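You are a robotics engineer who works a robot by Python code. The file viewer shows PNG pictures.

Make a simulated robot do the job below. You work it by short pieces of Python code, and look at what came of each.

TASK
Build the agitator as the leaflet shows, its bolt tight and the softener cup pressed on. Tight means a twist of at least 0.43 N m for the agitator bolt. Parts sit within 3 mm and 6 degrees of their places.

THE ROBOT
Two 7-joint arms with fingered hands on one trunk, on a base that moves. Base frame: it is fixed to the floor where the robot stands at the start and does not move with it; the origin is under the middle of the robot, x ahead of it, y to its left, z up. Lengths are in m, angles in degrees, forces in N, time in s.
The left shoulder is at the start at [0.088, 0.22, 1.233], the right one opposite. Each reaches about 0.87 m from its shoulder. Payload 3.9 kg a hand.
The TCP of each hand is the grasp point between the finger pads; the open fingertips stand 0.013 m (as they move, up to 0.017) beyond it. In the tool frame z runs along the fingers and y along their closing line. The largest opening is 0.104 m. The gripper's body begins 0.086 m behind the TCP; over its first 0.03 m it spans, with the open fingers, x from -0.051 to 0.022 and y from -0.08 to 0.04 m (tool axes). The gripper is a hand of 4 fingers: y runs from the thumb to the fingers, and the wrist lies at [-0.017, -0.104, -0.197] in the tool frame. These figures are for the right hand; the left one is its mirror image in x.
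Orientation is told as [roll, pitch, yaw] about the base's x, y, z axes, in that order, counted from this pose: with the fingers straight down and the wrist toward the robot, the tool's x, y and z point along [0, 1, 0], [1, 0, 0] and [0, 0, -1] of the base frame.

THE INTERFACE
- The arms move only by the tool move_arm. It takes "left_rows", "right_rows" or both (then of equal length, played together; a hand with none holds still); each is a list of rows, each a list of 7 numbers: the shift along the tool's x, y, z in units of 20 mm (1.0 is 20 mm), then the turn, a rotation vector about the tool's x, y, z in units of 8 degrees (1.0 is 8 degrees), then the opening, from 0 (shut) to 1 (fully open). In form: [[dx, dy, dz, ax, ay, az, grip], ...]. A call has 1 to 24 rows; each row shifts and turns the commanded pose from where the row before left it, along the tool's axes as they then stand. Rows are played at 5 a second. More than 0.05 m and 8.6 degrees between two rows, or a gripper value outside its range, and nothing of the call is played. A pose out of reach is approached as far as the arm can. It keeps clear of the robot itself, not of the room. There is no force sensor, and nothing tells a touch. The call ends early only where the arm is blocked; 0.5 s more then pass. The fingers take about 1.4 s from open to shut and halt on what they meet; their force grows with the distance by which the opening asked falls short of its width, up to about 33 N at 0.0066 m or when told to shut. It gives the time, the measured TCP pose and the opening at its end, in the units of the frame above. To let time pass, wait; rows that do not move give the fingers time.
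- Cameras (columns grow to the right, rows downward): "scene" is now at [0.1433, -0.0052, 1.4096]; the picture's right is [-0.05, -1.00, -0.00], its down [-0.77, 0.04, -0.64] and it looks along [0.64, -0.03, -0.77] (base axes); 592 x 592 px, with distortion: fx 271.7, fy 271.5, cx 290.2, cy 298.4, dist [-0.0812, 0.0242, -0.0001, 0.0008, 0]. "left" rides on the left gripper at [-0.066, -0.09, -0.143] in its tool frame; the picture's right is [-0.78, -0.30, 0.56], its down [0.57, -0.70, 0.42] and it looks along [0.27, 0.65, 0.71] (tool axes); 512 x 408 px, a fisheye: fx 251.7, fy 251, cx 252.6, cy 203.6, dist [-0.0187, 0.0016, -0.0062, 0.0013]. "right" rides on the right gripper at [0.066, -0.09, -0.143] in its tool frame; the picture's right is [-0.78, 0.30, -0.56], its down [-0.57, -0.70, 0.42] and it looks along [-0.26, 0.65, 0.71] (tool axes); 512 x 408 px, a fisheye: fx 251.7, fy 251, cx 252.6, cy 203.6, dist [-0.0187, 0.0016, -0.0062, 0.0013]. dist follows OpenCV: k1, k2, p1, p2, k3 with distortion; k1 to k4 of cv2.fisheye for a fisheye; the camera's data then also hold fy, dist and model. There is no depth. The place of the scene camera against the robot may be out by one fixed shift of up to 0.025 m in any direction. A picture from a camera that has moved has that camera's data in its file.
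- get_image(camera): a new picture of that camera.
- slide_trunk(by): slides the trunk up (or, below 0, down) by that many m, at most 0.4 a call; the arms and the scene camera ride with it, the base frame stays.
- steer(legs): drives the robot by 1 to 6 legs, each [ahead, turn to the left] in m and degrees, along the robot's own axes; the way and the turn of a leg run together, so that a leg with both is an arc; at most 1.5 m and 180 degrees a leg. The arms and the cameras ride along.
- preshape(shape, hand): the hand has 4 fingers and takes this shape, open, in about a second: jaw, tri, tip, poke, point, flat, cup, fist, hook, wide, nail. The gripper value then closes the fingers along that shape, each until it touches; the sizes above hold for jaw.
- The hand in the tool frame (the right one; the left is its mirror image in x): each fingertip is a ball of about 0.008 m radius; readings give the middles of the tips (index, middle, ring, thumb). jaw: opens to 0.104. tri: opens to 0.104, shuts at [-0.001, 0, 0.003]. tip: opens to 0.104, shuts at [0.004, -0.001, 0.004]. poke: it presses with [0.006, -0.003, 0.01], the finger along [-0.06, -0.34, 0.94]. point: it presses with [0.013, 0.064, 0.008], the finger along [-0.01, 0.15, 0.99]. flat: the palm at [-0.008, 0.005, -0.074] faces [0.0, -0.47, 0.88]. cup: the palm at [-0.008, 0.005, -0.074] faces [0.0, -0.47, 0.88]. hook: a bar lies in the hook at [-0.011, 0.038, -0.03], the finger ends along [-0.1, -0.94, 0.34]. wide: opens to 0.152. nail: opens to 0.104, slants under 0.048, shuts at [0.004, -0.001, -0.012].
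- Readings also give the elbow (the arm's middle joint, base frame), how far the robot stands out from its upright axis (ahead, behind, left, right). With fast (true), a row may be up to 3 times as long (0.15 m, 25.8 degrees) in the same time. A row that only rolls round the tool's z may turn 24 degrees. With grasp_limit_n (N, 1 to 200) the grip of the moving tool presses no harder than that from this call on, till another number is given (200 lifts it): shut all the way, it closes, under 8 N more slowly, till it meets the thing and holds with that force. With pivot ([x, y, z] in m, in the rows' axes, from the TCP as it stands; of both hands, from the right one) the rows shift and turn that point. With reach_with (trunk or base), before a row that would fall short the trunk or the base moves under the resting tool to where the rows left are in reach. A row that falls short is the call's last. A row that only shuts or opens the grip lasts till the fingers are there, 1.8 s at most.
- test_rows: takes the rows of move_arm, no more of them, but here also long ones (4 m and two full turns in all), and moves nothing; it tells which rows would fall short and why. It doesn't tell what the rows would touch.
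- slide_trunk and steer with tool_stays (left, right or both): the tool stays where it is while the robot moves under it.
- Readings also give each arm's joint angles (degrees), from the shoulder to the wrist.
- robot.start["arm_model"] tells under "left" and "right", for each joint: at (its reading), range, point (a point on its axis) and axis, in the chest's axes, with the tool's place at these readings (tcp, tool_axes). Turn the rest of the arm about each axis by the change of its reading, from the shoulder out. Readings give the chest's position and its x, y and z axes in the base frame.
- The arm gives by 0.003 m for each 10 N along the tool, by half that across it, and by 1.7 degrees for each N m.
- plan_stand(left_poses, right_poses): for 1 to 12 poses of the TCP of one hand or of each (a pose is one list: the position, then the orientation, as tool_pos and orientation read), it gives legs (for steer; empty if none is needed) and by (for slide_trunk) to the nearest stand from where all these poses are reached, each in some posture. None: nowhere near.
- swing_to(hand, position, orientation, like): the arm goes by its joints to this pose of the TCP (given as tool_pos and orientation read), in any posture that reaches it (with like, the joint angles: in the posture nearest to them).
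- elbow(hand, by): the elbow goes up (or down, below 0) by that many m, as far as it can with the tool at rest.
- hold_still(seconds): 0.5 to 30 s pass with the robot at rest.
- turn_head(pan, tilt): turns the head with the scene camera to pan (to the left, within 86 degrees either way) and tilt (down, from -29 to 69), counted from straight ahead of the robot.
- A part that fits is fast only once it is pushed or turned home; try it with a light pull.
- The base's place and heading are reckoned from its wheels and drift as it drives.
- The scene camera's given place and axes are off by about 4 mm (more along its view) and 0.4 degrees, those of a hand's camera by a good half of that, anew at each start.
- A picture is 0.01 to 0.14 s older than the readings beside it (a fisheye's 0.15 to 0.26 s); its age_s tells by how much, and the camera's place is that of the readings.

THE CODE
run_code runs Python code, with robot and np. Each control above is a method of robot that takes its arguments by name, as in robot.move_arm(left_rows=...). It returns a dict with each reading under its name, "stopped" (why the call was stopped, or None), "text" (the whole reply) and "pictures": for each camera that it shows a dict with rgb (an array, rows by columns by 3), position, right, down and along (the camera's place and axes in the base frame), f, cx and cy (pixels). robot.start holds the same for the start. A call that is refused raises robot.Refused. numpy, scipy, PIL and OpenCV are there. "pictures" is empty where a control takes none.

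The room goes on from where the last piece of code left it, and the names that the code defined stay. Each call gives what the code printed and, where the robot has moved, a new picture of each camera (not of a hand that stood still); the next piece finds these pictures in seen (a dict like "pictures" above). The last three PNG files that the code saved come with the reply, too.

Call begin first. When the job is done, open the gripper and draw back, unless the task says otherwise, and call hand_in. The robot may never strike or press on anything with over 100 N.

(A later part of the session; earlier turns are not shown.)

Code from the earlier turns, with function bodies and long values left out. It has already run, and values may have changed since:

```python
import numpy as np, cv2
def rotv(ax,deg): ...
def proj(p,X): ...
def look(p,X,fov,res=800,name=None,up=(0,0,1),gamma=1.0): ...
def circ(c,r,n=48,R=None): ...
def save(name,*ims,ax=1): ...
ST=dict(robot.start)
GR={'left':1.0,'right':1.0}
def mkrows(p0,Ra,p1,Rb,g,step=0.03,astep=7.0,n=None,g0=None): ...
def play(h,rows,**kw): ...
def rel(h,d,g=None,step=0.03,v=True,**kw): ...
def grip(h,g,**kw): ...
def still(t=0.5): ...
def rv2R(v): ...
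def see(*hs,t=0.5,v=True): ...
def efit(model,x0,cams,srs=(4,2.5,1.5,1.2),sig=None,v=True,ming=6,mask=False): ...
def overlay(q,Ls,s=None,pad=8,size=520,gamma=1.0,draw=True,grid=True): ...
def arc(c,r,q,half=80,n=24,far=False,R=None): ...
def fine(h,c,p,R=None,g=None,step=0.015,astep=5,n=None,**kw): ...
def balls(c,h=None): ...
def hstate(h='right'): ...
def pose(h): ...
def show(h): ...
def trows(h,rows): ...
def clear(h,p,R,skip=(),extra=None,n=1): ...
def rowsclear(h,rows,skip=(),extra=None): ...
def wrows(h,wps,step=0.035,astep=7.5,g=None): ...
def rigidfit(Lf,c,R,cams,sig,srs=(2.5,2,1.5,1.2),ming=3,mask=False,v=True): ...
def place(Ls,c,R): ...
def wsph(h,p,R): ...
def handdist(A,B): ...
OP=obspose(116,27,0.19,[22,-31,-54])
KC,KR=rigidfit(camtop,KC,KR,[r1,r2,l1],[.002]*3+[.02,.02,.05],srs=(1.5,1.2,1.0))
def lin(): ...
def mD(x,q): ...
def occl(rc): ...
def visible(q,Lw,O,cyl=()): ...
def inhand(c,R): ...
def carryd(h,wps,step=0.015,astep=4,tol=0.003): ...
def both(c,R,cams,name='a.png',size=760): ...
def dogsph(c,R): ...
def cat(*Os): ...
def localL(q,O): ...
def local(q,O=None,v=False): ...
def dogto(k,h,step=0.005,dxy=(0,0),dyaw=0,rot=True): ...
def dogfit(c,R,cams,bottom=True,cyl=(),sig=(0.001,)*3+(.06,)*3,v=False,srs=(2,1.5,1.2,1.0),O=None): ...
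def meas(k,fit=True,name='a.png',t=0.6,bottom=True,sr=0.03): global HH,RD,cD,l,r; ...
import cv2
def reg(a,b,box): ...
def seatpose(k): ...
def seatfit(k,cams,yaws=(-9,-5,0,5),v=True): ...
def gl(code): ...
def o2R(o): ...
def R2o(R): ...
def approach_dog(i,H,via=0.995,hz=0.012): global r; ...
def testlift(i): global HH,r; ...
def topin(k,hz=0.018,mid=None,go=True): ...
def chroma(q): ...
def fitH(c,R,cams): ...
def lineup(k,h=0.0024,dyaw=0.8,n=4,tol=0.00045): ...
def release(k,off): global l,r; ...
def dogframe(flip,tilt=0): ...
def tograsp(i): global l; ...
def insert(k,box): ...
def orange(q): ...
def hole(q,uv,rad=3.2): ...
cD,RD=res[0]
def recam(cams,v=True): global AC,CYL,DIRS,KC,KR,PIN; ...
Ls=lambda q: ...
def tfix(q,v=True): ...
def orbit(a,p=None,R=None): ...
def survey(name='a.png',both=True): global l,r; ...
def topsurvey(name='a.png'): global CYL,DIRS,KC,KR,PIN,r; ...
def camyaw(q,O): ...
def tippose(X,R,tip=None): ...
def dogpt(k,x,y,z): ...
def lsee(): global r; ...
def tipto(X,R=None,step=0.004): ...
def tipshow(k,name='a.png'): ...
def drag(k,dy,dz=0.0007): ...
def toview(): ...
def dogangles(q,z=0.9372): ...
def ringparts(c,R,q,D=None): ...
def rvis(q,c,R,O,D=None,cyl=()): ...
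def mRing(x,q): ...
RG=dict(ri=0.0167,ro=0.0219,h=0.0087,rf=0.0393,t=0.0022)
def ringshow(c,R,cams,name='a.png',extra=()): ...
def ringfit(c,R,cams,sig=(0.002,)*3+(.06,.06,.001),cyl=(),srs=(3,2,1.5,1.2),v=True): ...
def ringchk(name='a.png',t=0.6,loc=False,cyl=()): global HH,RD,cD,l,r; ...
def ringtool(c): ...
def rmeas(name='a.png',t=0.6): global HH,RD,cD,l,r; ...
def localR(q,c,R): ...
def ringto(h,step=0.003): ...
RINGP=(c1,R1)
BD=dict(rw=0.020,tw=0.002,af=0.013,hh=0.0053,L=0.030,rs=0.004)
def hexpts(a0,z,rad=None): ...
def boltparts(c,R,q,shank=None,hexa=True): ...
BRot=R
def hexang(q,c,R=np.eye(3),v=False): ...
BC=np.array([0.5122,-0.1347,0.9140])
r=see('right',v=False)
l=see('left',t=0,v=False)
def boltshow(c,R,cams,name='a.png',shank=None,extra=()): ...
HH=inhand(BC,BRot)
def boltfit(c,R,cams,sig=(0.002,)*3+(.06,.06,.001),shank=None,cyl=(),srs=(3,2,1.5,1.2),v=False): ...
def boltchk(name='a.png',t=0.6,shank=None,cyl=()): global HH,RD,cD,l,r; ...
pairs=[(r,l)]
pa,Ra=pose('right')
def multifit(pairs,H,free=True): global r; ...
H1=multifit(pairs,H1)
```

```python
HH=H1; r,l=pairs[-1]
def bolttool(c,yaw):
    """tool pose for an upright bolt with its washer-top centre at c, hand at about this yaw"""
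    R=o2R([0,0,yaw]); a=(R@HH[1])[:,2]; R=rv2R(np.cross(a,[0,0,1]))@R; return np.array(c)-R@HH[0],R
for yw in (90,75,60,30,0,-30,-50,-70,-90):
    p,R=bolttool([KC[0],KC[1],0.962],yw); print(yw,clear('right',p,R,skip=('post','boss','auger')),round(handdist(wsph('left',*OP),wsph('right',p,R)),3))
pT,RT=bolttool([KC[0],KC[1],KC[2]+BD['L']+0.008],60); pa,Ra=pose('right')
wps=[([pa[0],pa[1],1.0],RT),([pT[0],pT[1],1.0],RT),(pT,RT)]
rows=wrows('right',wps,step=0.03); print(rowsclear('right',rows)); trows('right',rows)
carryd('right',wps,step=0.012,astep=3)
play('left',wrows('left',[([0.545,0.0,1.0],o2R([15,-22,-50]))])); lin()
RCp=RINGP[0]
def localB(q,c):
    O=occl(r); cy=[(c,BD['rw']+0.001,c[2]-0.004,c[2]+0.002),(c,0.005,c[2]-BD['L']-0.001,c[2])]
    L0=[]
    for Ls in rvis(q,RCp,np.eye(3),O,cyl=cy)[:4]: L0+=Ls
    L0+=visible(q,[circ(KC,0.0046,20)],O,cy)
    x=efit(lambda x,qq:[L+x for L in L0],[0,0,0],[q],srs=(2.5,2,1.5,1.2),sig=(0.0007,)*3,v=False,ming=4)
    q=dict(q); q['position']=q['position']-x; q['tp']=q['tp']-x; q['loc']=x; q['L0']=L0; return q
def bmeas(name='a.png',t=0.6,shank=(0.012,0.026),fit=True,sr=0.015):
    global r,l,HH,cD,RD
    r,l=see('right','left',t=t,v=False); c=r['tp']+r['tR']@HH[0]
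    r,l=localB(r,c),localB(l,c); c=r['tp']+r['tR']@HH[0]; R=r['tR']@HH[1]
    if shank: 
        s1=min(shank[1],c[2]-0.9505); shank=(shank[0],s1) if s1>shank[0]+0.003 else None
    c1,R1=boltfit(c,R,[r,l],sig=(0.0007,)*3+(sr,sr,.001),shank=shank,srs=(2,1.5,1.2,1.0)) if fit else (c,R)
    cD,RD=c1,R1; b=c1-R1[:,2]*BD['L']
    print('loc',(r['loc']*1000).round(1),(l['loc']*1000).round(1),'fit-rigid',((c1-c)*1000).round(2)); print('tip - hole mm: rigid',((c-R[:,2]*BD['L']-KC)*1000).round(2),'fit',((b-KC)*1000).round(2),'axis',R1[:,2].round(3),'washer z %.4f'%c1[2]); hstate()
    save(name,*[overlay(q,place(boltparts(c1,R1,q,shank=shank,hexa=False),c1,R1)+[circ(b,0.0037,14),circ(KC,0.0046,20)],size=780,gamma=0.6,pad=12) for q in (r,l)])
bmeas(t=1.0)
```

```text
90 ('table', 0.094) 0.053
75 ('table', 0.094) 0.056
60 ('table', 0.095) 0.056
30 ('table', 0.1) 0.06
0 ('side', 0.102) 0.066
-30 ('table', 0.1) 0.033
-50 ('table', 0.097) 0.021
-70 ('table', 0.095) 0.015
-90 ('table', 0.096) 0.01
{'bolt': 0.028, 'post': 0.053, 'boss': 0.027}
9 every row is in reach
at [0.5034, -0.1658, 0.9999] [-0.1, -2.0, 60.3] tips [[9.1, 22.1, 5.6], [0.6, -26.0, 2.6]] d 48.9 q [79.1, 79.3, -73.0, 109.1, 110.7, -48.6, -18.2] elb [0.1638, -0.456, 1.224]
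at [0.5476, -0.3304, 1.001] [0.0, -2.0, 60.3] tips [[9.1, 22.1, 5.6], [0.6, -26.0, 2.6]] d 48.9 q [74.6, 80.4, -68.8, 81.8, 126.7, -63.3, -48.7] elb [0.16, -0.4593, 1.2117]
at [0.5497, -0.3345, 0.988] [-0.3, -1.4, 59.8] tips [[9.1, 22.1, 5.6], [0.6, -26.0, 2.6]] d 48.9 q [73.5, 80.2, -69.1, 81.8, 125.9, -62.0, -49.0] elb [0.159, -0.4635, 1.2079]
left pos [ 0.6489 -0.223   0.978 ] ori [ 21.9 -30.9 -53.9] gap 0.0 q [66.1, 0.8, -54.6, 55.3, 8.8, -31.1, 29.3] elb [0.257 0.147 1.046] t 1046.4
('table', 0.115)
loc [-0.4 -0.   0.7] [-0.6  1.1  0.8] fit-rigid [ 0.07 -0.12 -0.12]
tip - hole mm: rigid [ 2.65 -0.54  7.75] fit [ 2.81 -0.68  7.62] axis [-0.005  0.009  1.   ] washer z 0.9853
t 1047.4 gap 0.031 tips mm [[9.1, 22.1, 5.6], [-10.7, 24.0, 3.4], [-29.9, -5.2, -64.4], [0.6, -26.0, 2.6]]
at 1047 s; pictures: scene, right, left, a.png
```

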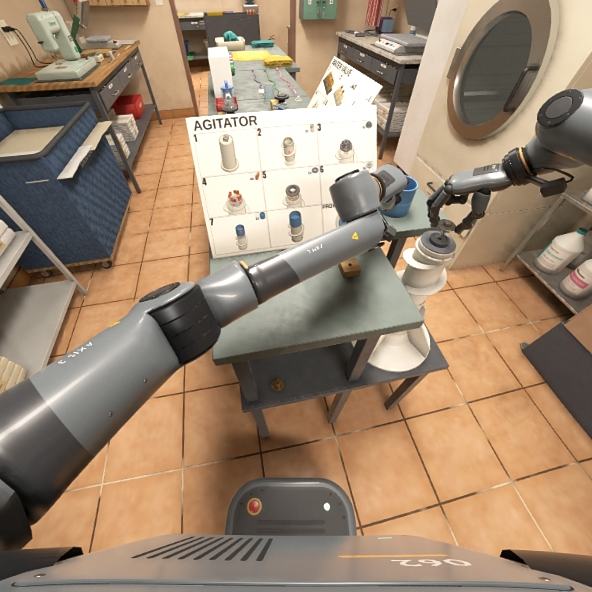

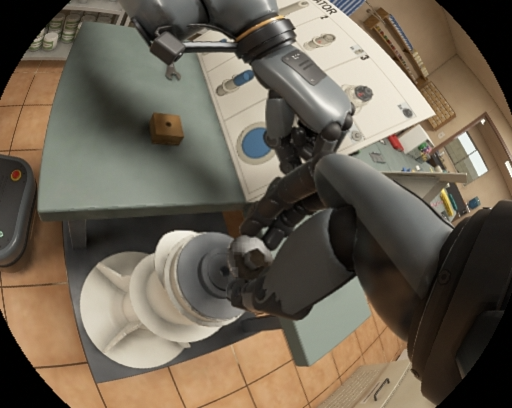

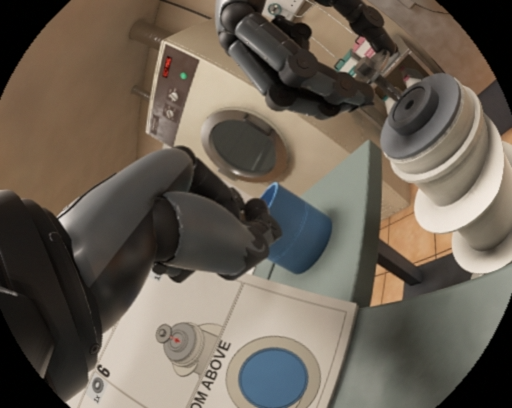

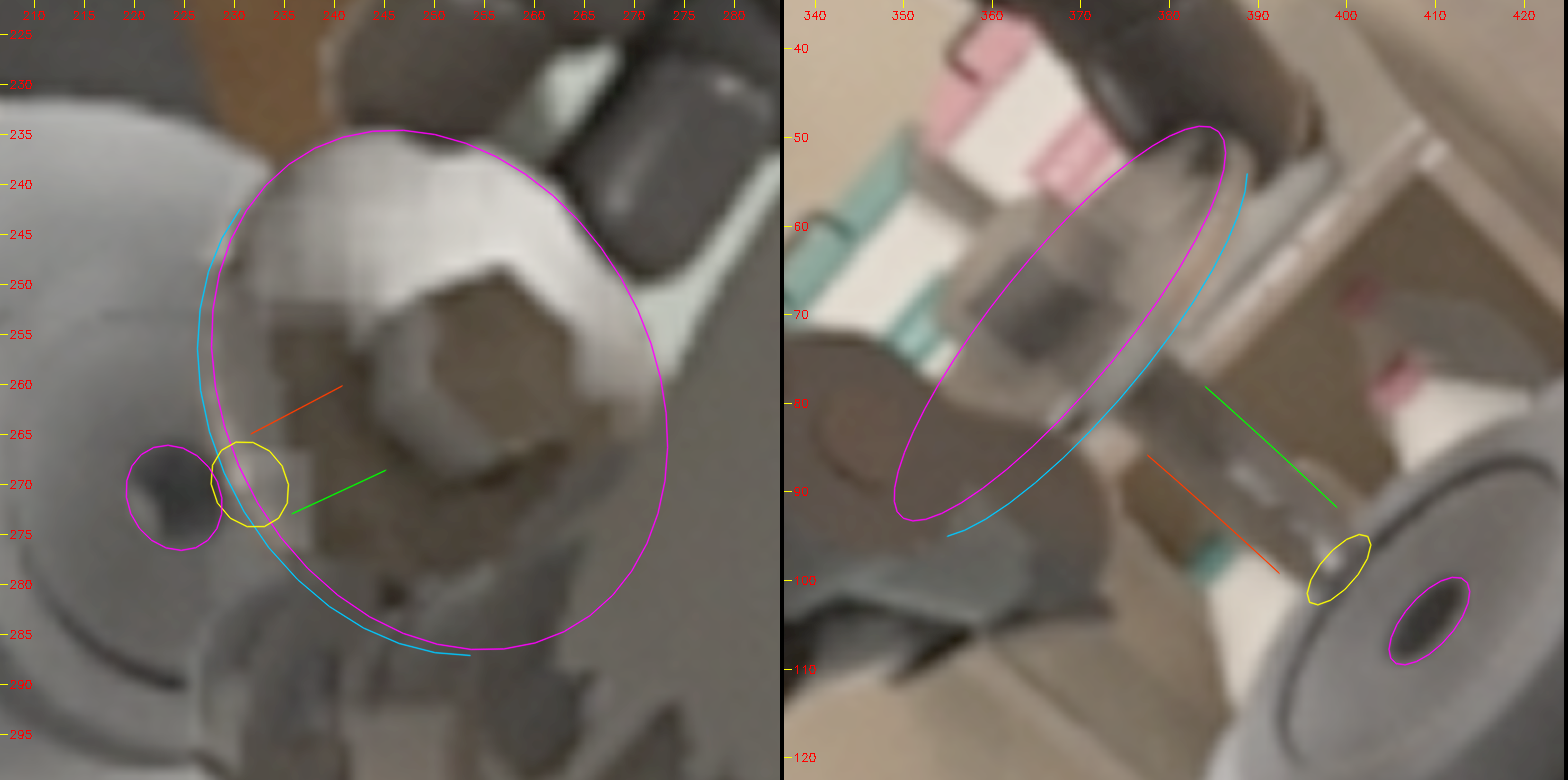

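```python
BY=60
def boltto(h,step=0.003,dxy=(0,0)):
    p,R=bolttool([KC[0]+dxy[0],KC[1]+dxy[1],KC[2]+BD['L']+h],BY); fine('right',r,p,R,step=step,astep=2)
for i in range(4):
    boltto(0.0018); bmeas(); b=cD-RD[:,2]*BD['L']-KC
    if np.hypot(b[0],b[1])<0.0004: break
```

```text
loc [-0.4 -0.1  0.4] [-0.5  1.1  0.7] fit-rigid [-0.11 -0.07 -0.28]
tip - hole mm: rigid [-0.9  -0.39  1.82] fit [-0.64 -0.66  1.55] axis [-0.014  0.006  1.   ] washer z 0.9793
t 1049.1 gap 0.031 tips mm [[9.1, 22.1, 5.6], [-10.7, 24.0, 3.4], [-29.9, -5.2, -64.4], [0.6, -26.0, 2.6]]
loc [-0.7  0.   0.5] [-0.6  1.   0.8] fit-rigid [-0.15 -0.11 -0.34]
tip - hole mm: rigid [0.34 0.26 1.39] fit [ 0.48 -0.18  1.05] axis [-0.011  0.011  1.   ] washer z 0.9788
t 1050.1 gap 0.031 tips mm [[9.1, 22.1, 5.6], [-10.7, 24.0, 3.4], [-29.9, -5.2, -64.4], [0.6, -26.0, 2.6]]
loc [-0.4 -0.1  0.6] [-0.6  1.   0.8] fit-rigid [-0.08 -0.11 -0.01]
tip - hole mm: rigid [-0.41 -0.5   2.26] fit [-0.24 -0.82  2.26] axis [-0.002  0.006  1.   ] washer z 0.9800
t 1051.2 gap 0.031 tips mm [[9.1, 22.1, 5.6], [-10.7, 24.0, 3.4], [-29.9, -5.2, -64.4], [0.6, -26.0, 2.6]]
loc [-0.4  0.1  0.7] [-0.6  1.1  0.8] fit-rigid [ 0.01 -0.02 -0.38]
tip - hole mm: rigid [-0.04  0.17  2.19] fit [ 0.27 -0.11  1.81] axis [-0.011  0.008  1.   ] washer z 0.9795
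t 1052.3 gap 0.031 tips mm [[9.1, 22.1, 5.6], [-10.7, 24.0, 3.4], [-29.9, -5.2, -64.4], [0.6, -26.0, 2.6]]
at 1052 s; pictures: scene, right, a.png
```

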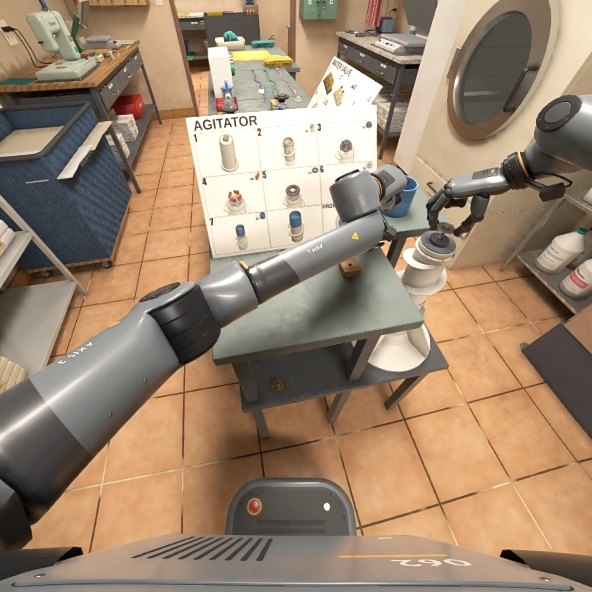

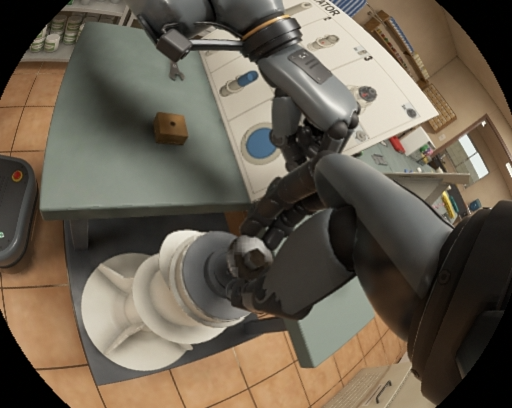

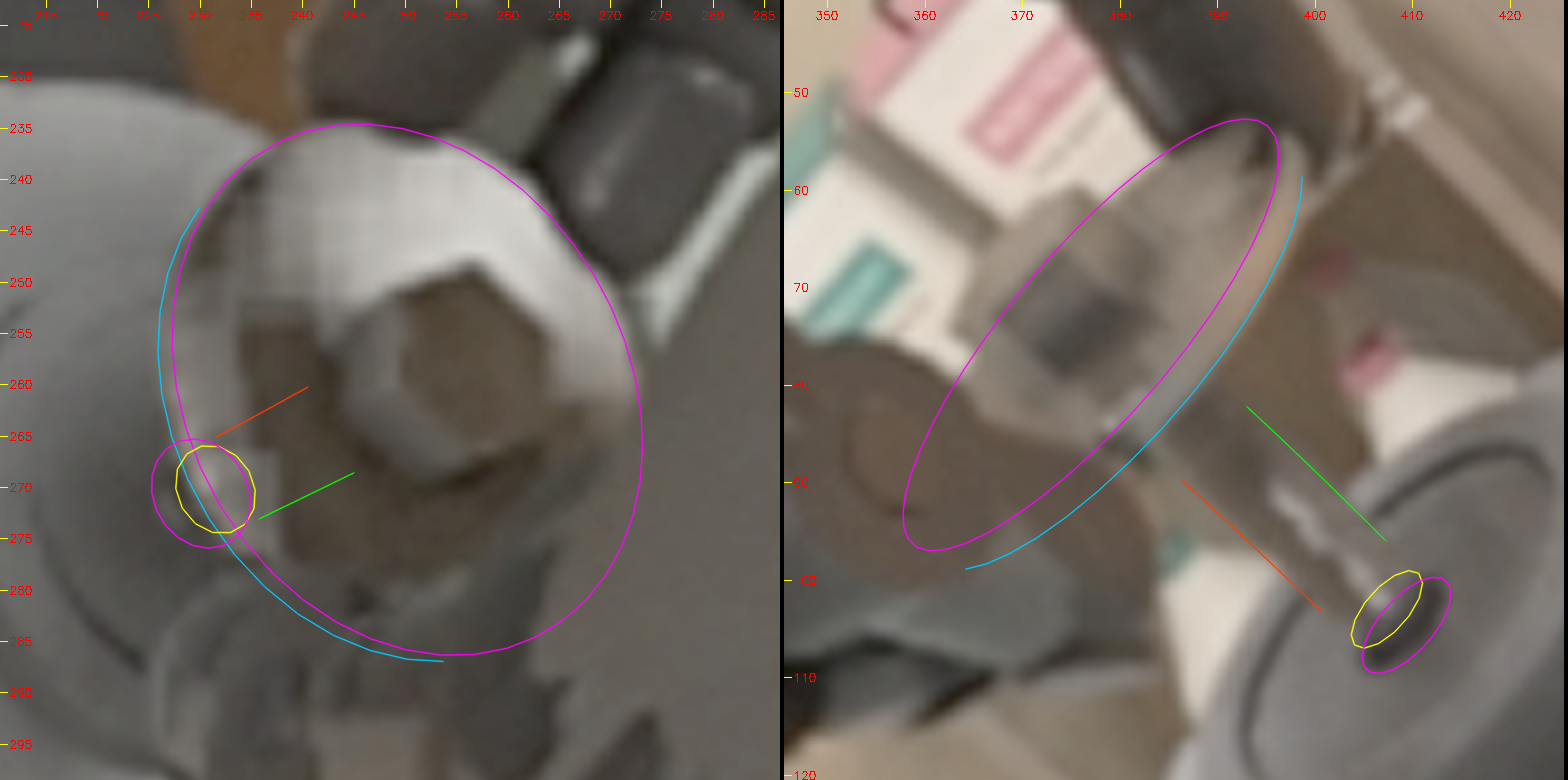

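```python
qa=r
for h in (-0.0025,-0.008,-0.0135):
    boltto(h,step=0.0015); bmeas(); d_=reg(qa,r,(228,232,274,280)); print('   in-hand px',d_)
    b=cD-RD[:,2]*BD['L']-KC
    if b[2]>h+0.0015 or np.hypot(d_[0],d_[1])>1.2: print('stop'); break
```

```text
loc [-0.5 -0.1  0.4] [-0.6  1.   0.7] fit-rigid [-0.09  0.01 -0.22]
tip - hole mm: rigid [-0.09  0.84 -3.05] fit [ 0.03  0.69 -3.28] axis [-0.008  0.004  1.   ] washer z 0.9744
t 1054.0 gap 0.031 tips mm [[9.1, 22.1, 5.6], [-10.7, 24.0, 3.4], [-29.9, -5.2, -64.4], [0.6, -26.0, 2.6]]
   in-hand px (0.0, 0.0, 0.99)
loc [-0.6  0.   0.5] [-0.6  0.7  0.5] fit-rigid [ 0.07  0.1  -0.35]
tip - hole mm: rigid [-0.07 -0.7  -7.87] fit [ 0.27 -0.77 -8.21] axis [-0.009  0.009  1.   ] washer z 0.9695
t 1055.7 gap 0.031 tips mm [[9.1, 22.1, 5.6], [-10.7, 24.0, 3.4], [-29.9, -5.2, -64.4], [0.6, -26.0, 2.6]]
   in-hand px (0.0, 0.0, 0.98)
loc [-0.7 -0.2 -0.2] [-0.5  0.6  0.5] fit-rigid [ 0.59  0.29 -0.87]
tip - hole mm: rigid [  0.38   0.9  -12.64] fit [  1.4    1.07 -13.5 ] axis [-0.014  0.008  1.   ] washer z 0.9642
t 1057.6 gap 0.031 tips mm [[9.1, 22.1, 5.6], [-10.7, 24.0, 3.4], [-29.9, -5.2, -64.4], [0.6, -26.0, 2.6]]
   in-hand px (0.0, 0.0, 0.98)
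at 1058 s; pictures: scene, right, a.png
```

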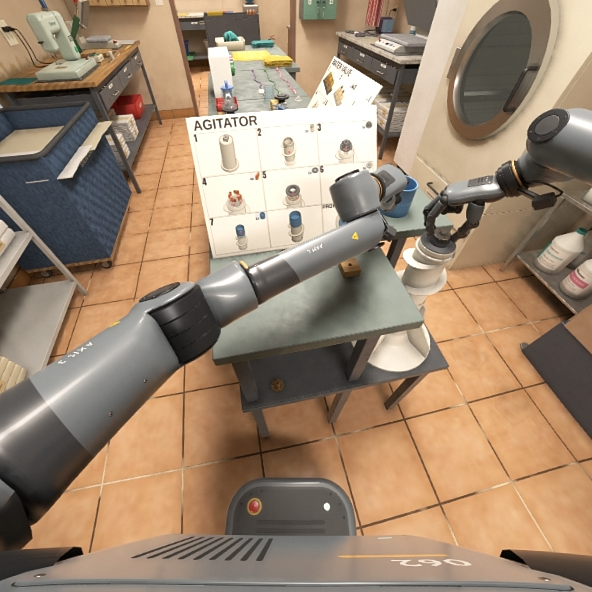

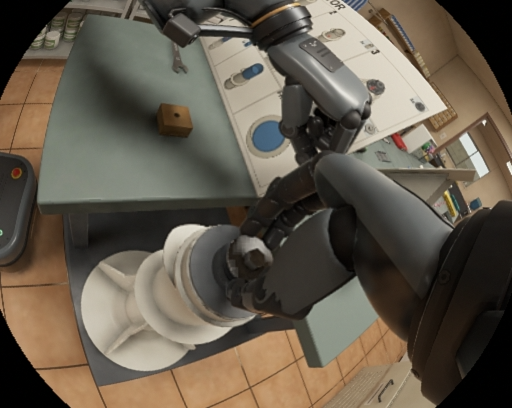

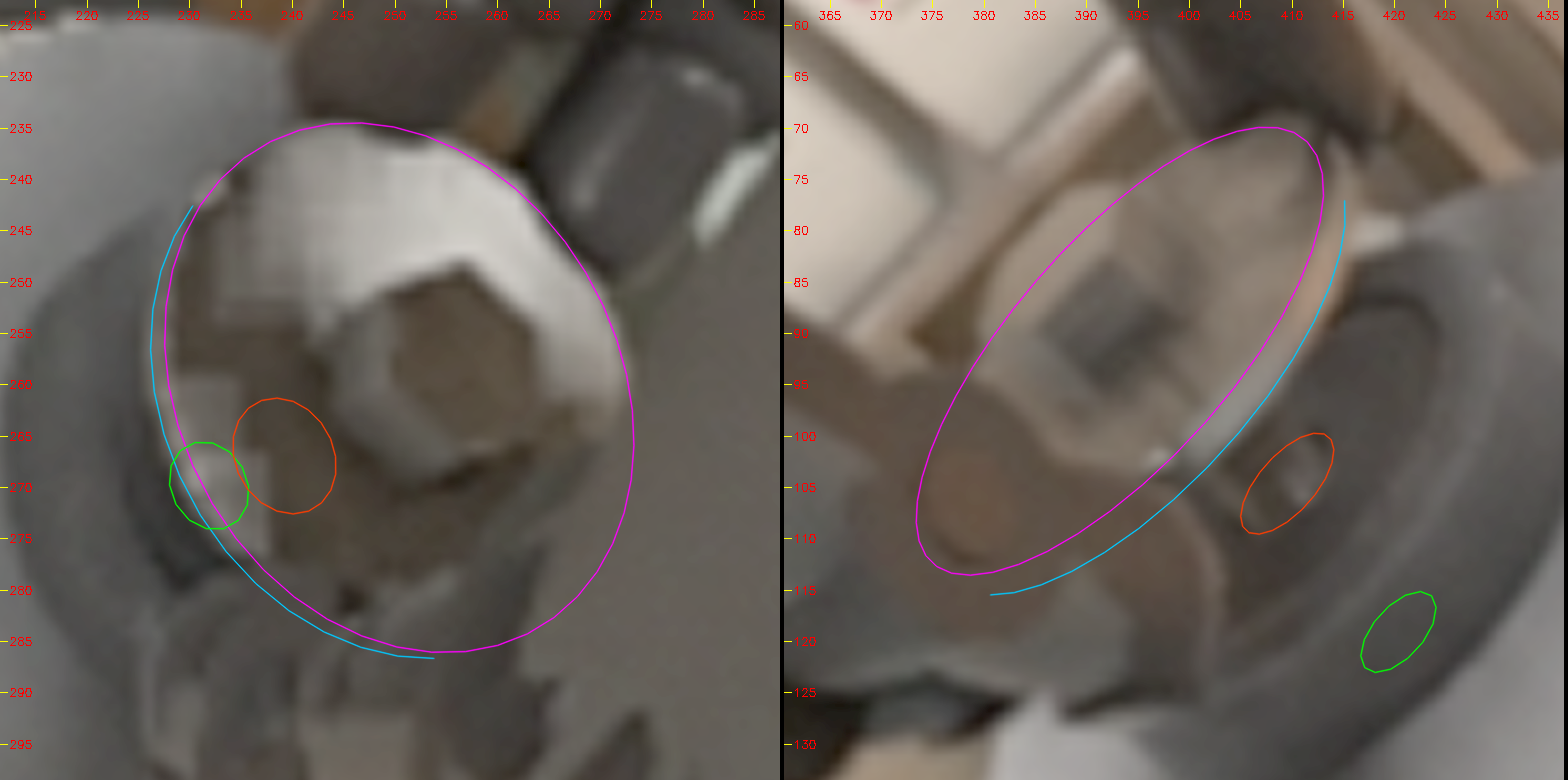

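```python
def boltz(q,q0,z0):
    """washer height from the shift of the hex in the resting left camera"""
    pass
zs=[cD[2]]
for h in (-0.016,-0.0185):
    boltto(h,step=0.001); bmeas(shank=None); d_=reg(qa,r,(228,232,274,280)); print('   in-hand px',d_,'tool z',ST['right_tool_pos'][2])
    b=cD-RD[:,2]*BD['L']-KC
    if b[2]>h+0.0015 or np.hypot(d_[0],d_[1])>0.6: print('stop'); break
```

```text
loc [-0.5  0.   0.5] [-0.4  0.5  0.3] fit-rigid [-0.19 -0.08 -0.36]
tip - hole mm: rigid [ -1.06   0.64 -17.27] fit [ -0.94   0.54 -17.63] axis [-0.01  -0.005  1.   ] washer z 0.9601
t 1059.4 gap 0.031 tips mm [[9.1, 22.1, 5.6], [-10.7, 24.0, 3.4], [-29.9, -5.2, -64.4], [0.6, -26.0, 2.6]]
   in-hand px (0.25, 0.0, 0.97) tool z 0.9629
loc [-0.8 -0.4 -0.3] [-0.6  0.4  0.3] fit-rigid [-0.29  0.12 -0.45]
tip - hole mm: rigid [  0.55  -0.66 -17.34] fit [  0.71  -0.54 -17.79] axis [-0.015  0.003  1.   ] washer z 0.9599
t 1060.8 gap 0.031 tips mm [[9.1, 22.1, 5.6], [-10.7, 24.0, 3.4], [-29.9, -5.2, -64.4], [0.6, -26.0, 2.6]]
   in-hand px (0.125, 0.0, 0.95) tool z 0.9635
at 1061 s; pictures: scene, right, a.png
```

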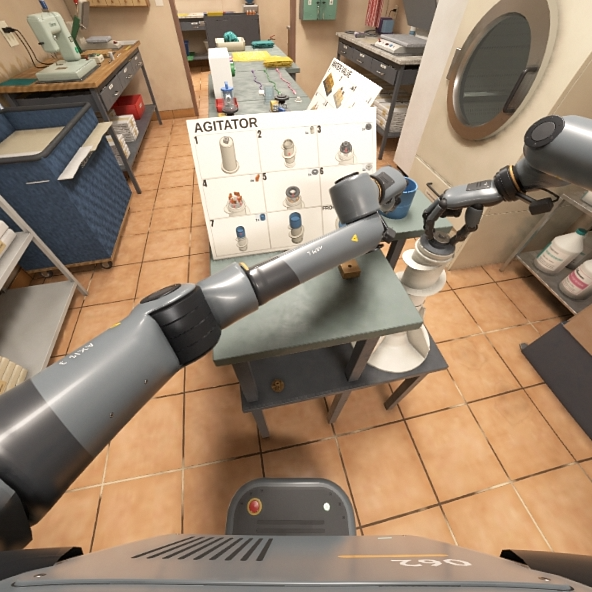

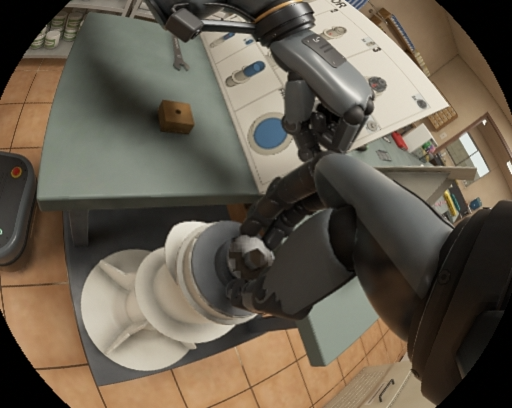

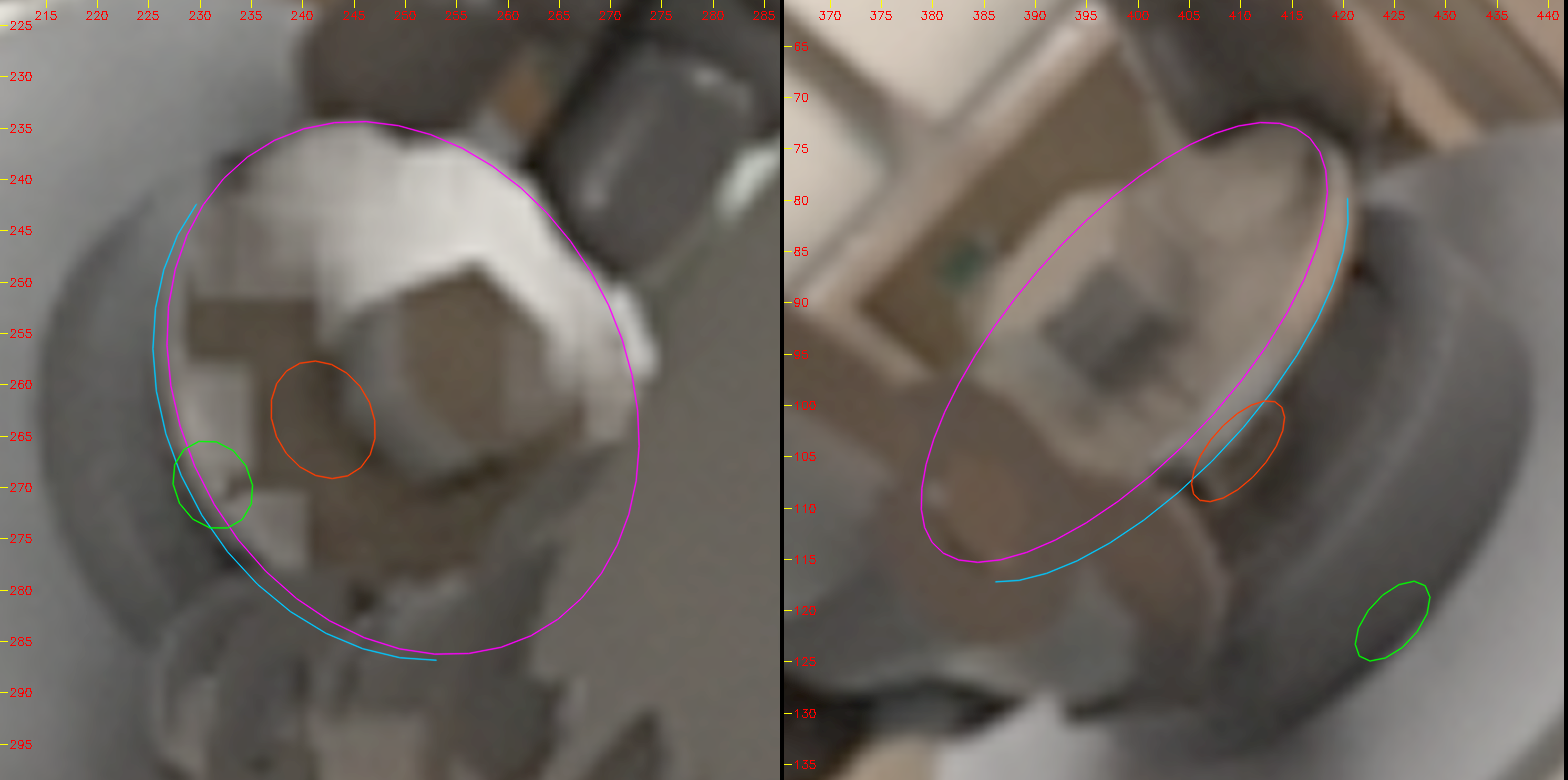

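```python
la=l; fine('right',r,r['tp']+[-0.0006,0.0006,-0.0015],step=0.001); bmeas(shank=None); print('   in-hand px',reg(qa,r,(228,232,274,280)),'hex in left',reg(la,l,(382,76,408,102)),'tool z',ST['right_tool_pos'][2])
```

```text
loc [-0.9 -0.5 -0.4] [-0.5  0.3  0.3] fit-rigid [ 0.23  0.11 -0.58]
tip - hole mm: rigid [  0.14   0.66 -18.73] fit [  0.77   0.48 -19.3 ] axis [-0.013  0.013  1.   ] washer z 0.9584
t 1061.8 gap 0.0312 tips mm [[9.1, 22.1, 5.6], [-10.7, 24.0, 3.4], [-29.9, -5.2, -64.4], [0.6, -26.0, 2.6]]
   in-hand px (0.5, 0.125, 0.94) hex in left (1.375, 1.75, 0.94) tool z 0.9601
at 1062 s; pictures: scene, a.png
```

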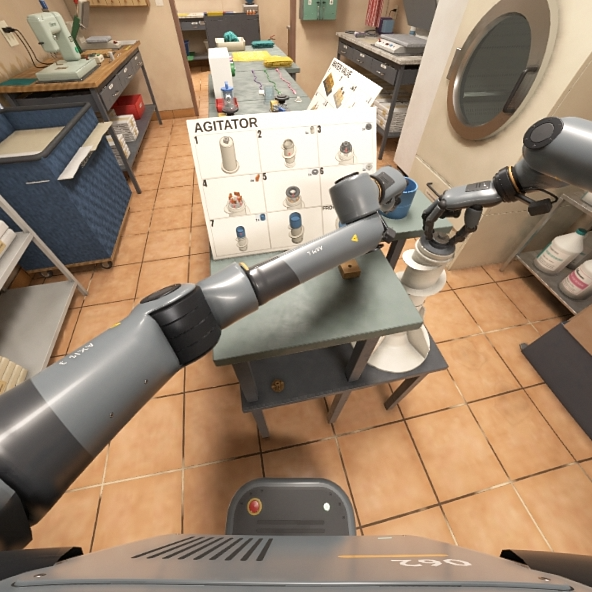

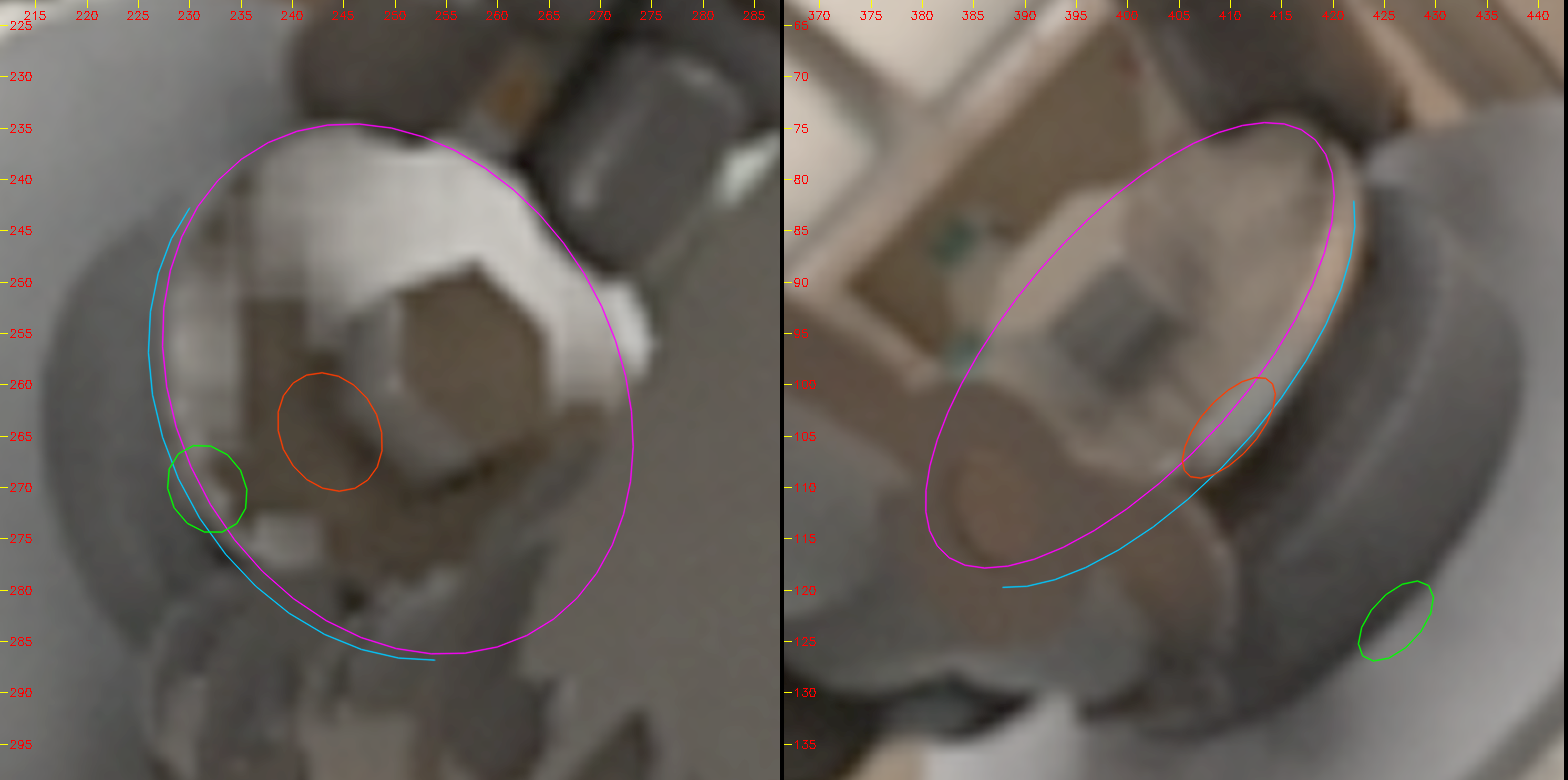

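```python
grip('right',0.47); still(0.8)
def wfit(z0=None,name='a.png',t=0.6,upright=False,cams='rl'):
    """free-standing bolt"""
    global r,l,cD,RD
    r,l=see('right','left',t=t,v=False); c=np.array([KC[0],KC[1],cD[2] if z0 is None else z0])
    r,l=localB(r,c),localB(l,c); cs=[q for q,k_ in ((r,'r'),(l,'l')) if k_ in cams]
    best=None
    for dz in (0,-0.0015,-0.003,-0.0045,0.0015):
        cc=c+[0,0,dz]; s=0
        for q in cs:
            g=cv2.GaussianBlur(q['rgb'].astype(np.float32),(0,0),0.6); G=np.hypot(cv2.Sobel(g,cv2.CV_32F,1,0),cv2.Sobel(g,cv2.CV_32F,0,1)).mean(2)
            P_=np.concatenate(visible(q,place(boltparts(cc,np.eye(3),q,hexa=False),cc,np.eye(3)),occl(r))); uv=np.array(proj(q,P_),np.float32)[:,:2]; s+=np.sqrt(cv2.remap(G,uv[:,:1].copy(),uv[:,1:].copy(),1)).mean()
        if best is None or s>best[0]: best=(s,cc)
    sr=0.003 if upright else 0.03
    cD,RD=boltfit(best[1],np.eye(3),cs,sig=(0.0006,0.0006,0.001,sr,sr,.001),srs=(2,1.5,1.2,1.0))
    print('washer top',cD.round(4),'off axis mm',((cD-KC)[:2]*1000).round(2),'gap to hub %.1f mm'%((cD[2]-BD['tw']-RCp[2])*1000),'axis',RD[:,2].round(3))
    save(name,*[overlay(q,place(boltparts(cD,RD,q,hexa=False),cD,RD)+[circ(RCp,RG['ro'],40)],size=780,gamma=0.6,pad=10) for q in (r,l)])
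wfit(t=0)
```

```text
right gap 0.0482 tips [[0.0093, 0.0311, 0.0042], [-0.0108, 0.032, 0.0045], [-0.0308, -0.0075, -0.0562], [-0.0003, -0.0329, 0.0036]]
washer top [ 0.5493 -0.3361  0.9567] off axis mm [0.44 0.12] gap to hub 5.4 mm axis [0.001 0.013 1.   ]
at 1064 s; pictures: scene, right, a.png
```

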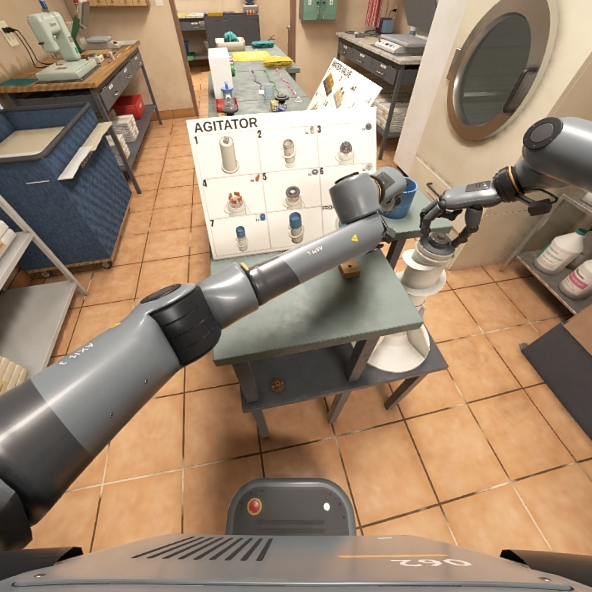

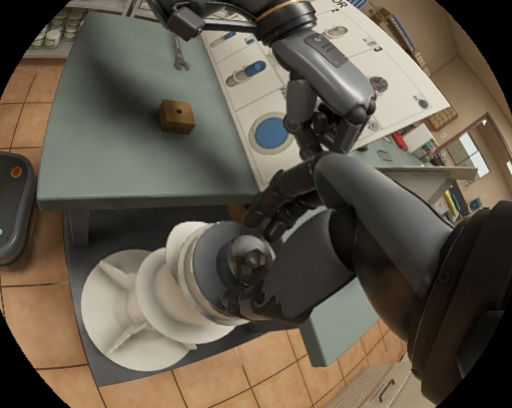

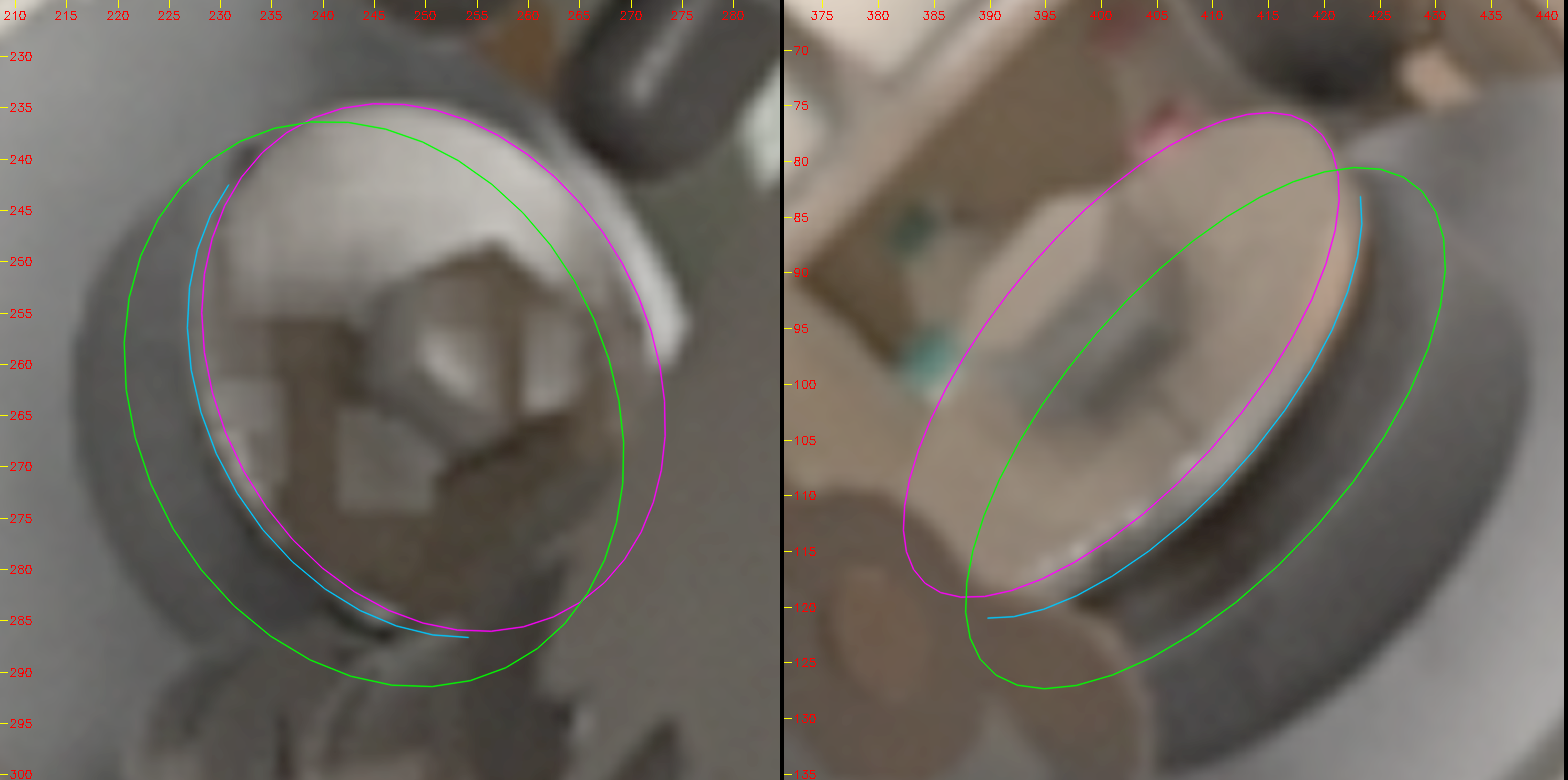

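```python
HH=(np.array([-0.0012,-0.0008,0.002]),HH[1])
def spin(a,dz=0.0,astep=7.5,g=None):
    """turn the hand by a degrees about the bolt's vertical axis, from the vision pose r"""
    n=int(np.ceil(abs(a)/astep)); ax=np.array([KC[0],KC[1],0]); rows=[]; p,R=r['tp'],r['tR']; g=GR['right'] if g is None else g
    for i in range(1,n+1):
        Rz=rotv([0,0,1],a*i/n); p2=ax+Rz@(r['tp']-ax)+[0,0,dz*i/n]; R2=Rz@r['tR']
        rows+=mkrows(p,R,p2,R2,g,0.05,8.5); p,R=p2,R2
    return rows
def centre(zb,yaw=None,n=2):
    """fingertip centres at height zb round the bolt"""
    global r
    for i in range(n):
        yaw=R2o(r['tR'])[2] if yaw is None else yaw
        R=rotv([0,0,1],yaw)@o2R([0,-0.8,0]); p=np.array([KC[0],KC[1],zb])-R@np.array([-0.0008,-0.0002,0.0035])
        fine('right',r,p,R,step=0.004,astep=4); r=localB(see('right',v=False),cD); e=r['tp']-p
        if np.linalg.norm(e)<0.0008: break
    print('centred, err mm',(e*1000).round(2))
rows=spin(25,dz=0.001); play('right',rows); r=localB(see('right',v=False),cD); show('right')
centre(0.9572)
trows('right',spin(-110)); 
grip('right',0.0,grasp_limit_n=5); wfit(name='b.png',t=0.8); hstate()
play('right',spin(-110,dz=-0.0004,astep=5)); show('right'); wfit(); hstate()
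```

```text
right pos [ 0.5466 -0.337   0.9623] ori [-0.4 -2.  84.9] gap 0.0487 q [71.1, 67.8, -63.9, 63.1, 129.0, -81.5, -77.2] elb [ 0.202 -0.435  1.181] t 1065.7
centred, err mm [ 0.25 -0.26  0.31]
15 every row is in reach
right gap 0.0342 tips [[0.0086, 0.0249, 0.0039], [-0.0107, 0.0255, 0.0037], [-0.0301, -0.007, -0.059], [-0.0001, -0.0252, 0.0032]]
washer top [ 0.5492 -0.3357  0.9574] off axis mm [0.43 0.49] gap to hub 6.0 mm axis [-0.019 -0.007  1.   ]
t 1070.0 gap 0.0338 tips mm [[8.6, 24.9, 3.9], [-10.7, 25.5, 3.7], [-29.6, -5.8, -60.3], [-0.1, -25.2, 3.2]]
right pos [ 0.549  -0.3396  0.9656] ori [  0.5  -0.8 -24.9] gap 0.0277 q [75.2, 85.0, -83.8, 110.8, 56.2, -61.7, 81.2] elb [ 0.138 -0.473  1.218] t 1074.9
washer top [ 0.5487 -0.3361  0.9566] off axis mm [-0.11  0.09] gap to hub 5.2 mm axis [-0.007 -0.02   1.   ]
t 1075.5 gap 0.0277 tips mm [[8.7, 19.3, 3.1], [-11.0, 19.7, 2.8], [-30.6, -4.9, -62.5], [-1.1, -19.0, 1.3]]
at 1075 s; pictures: scene, right, b.png, a.png
```

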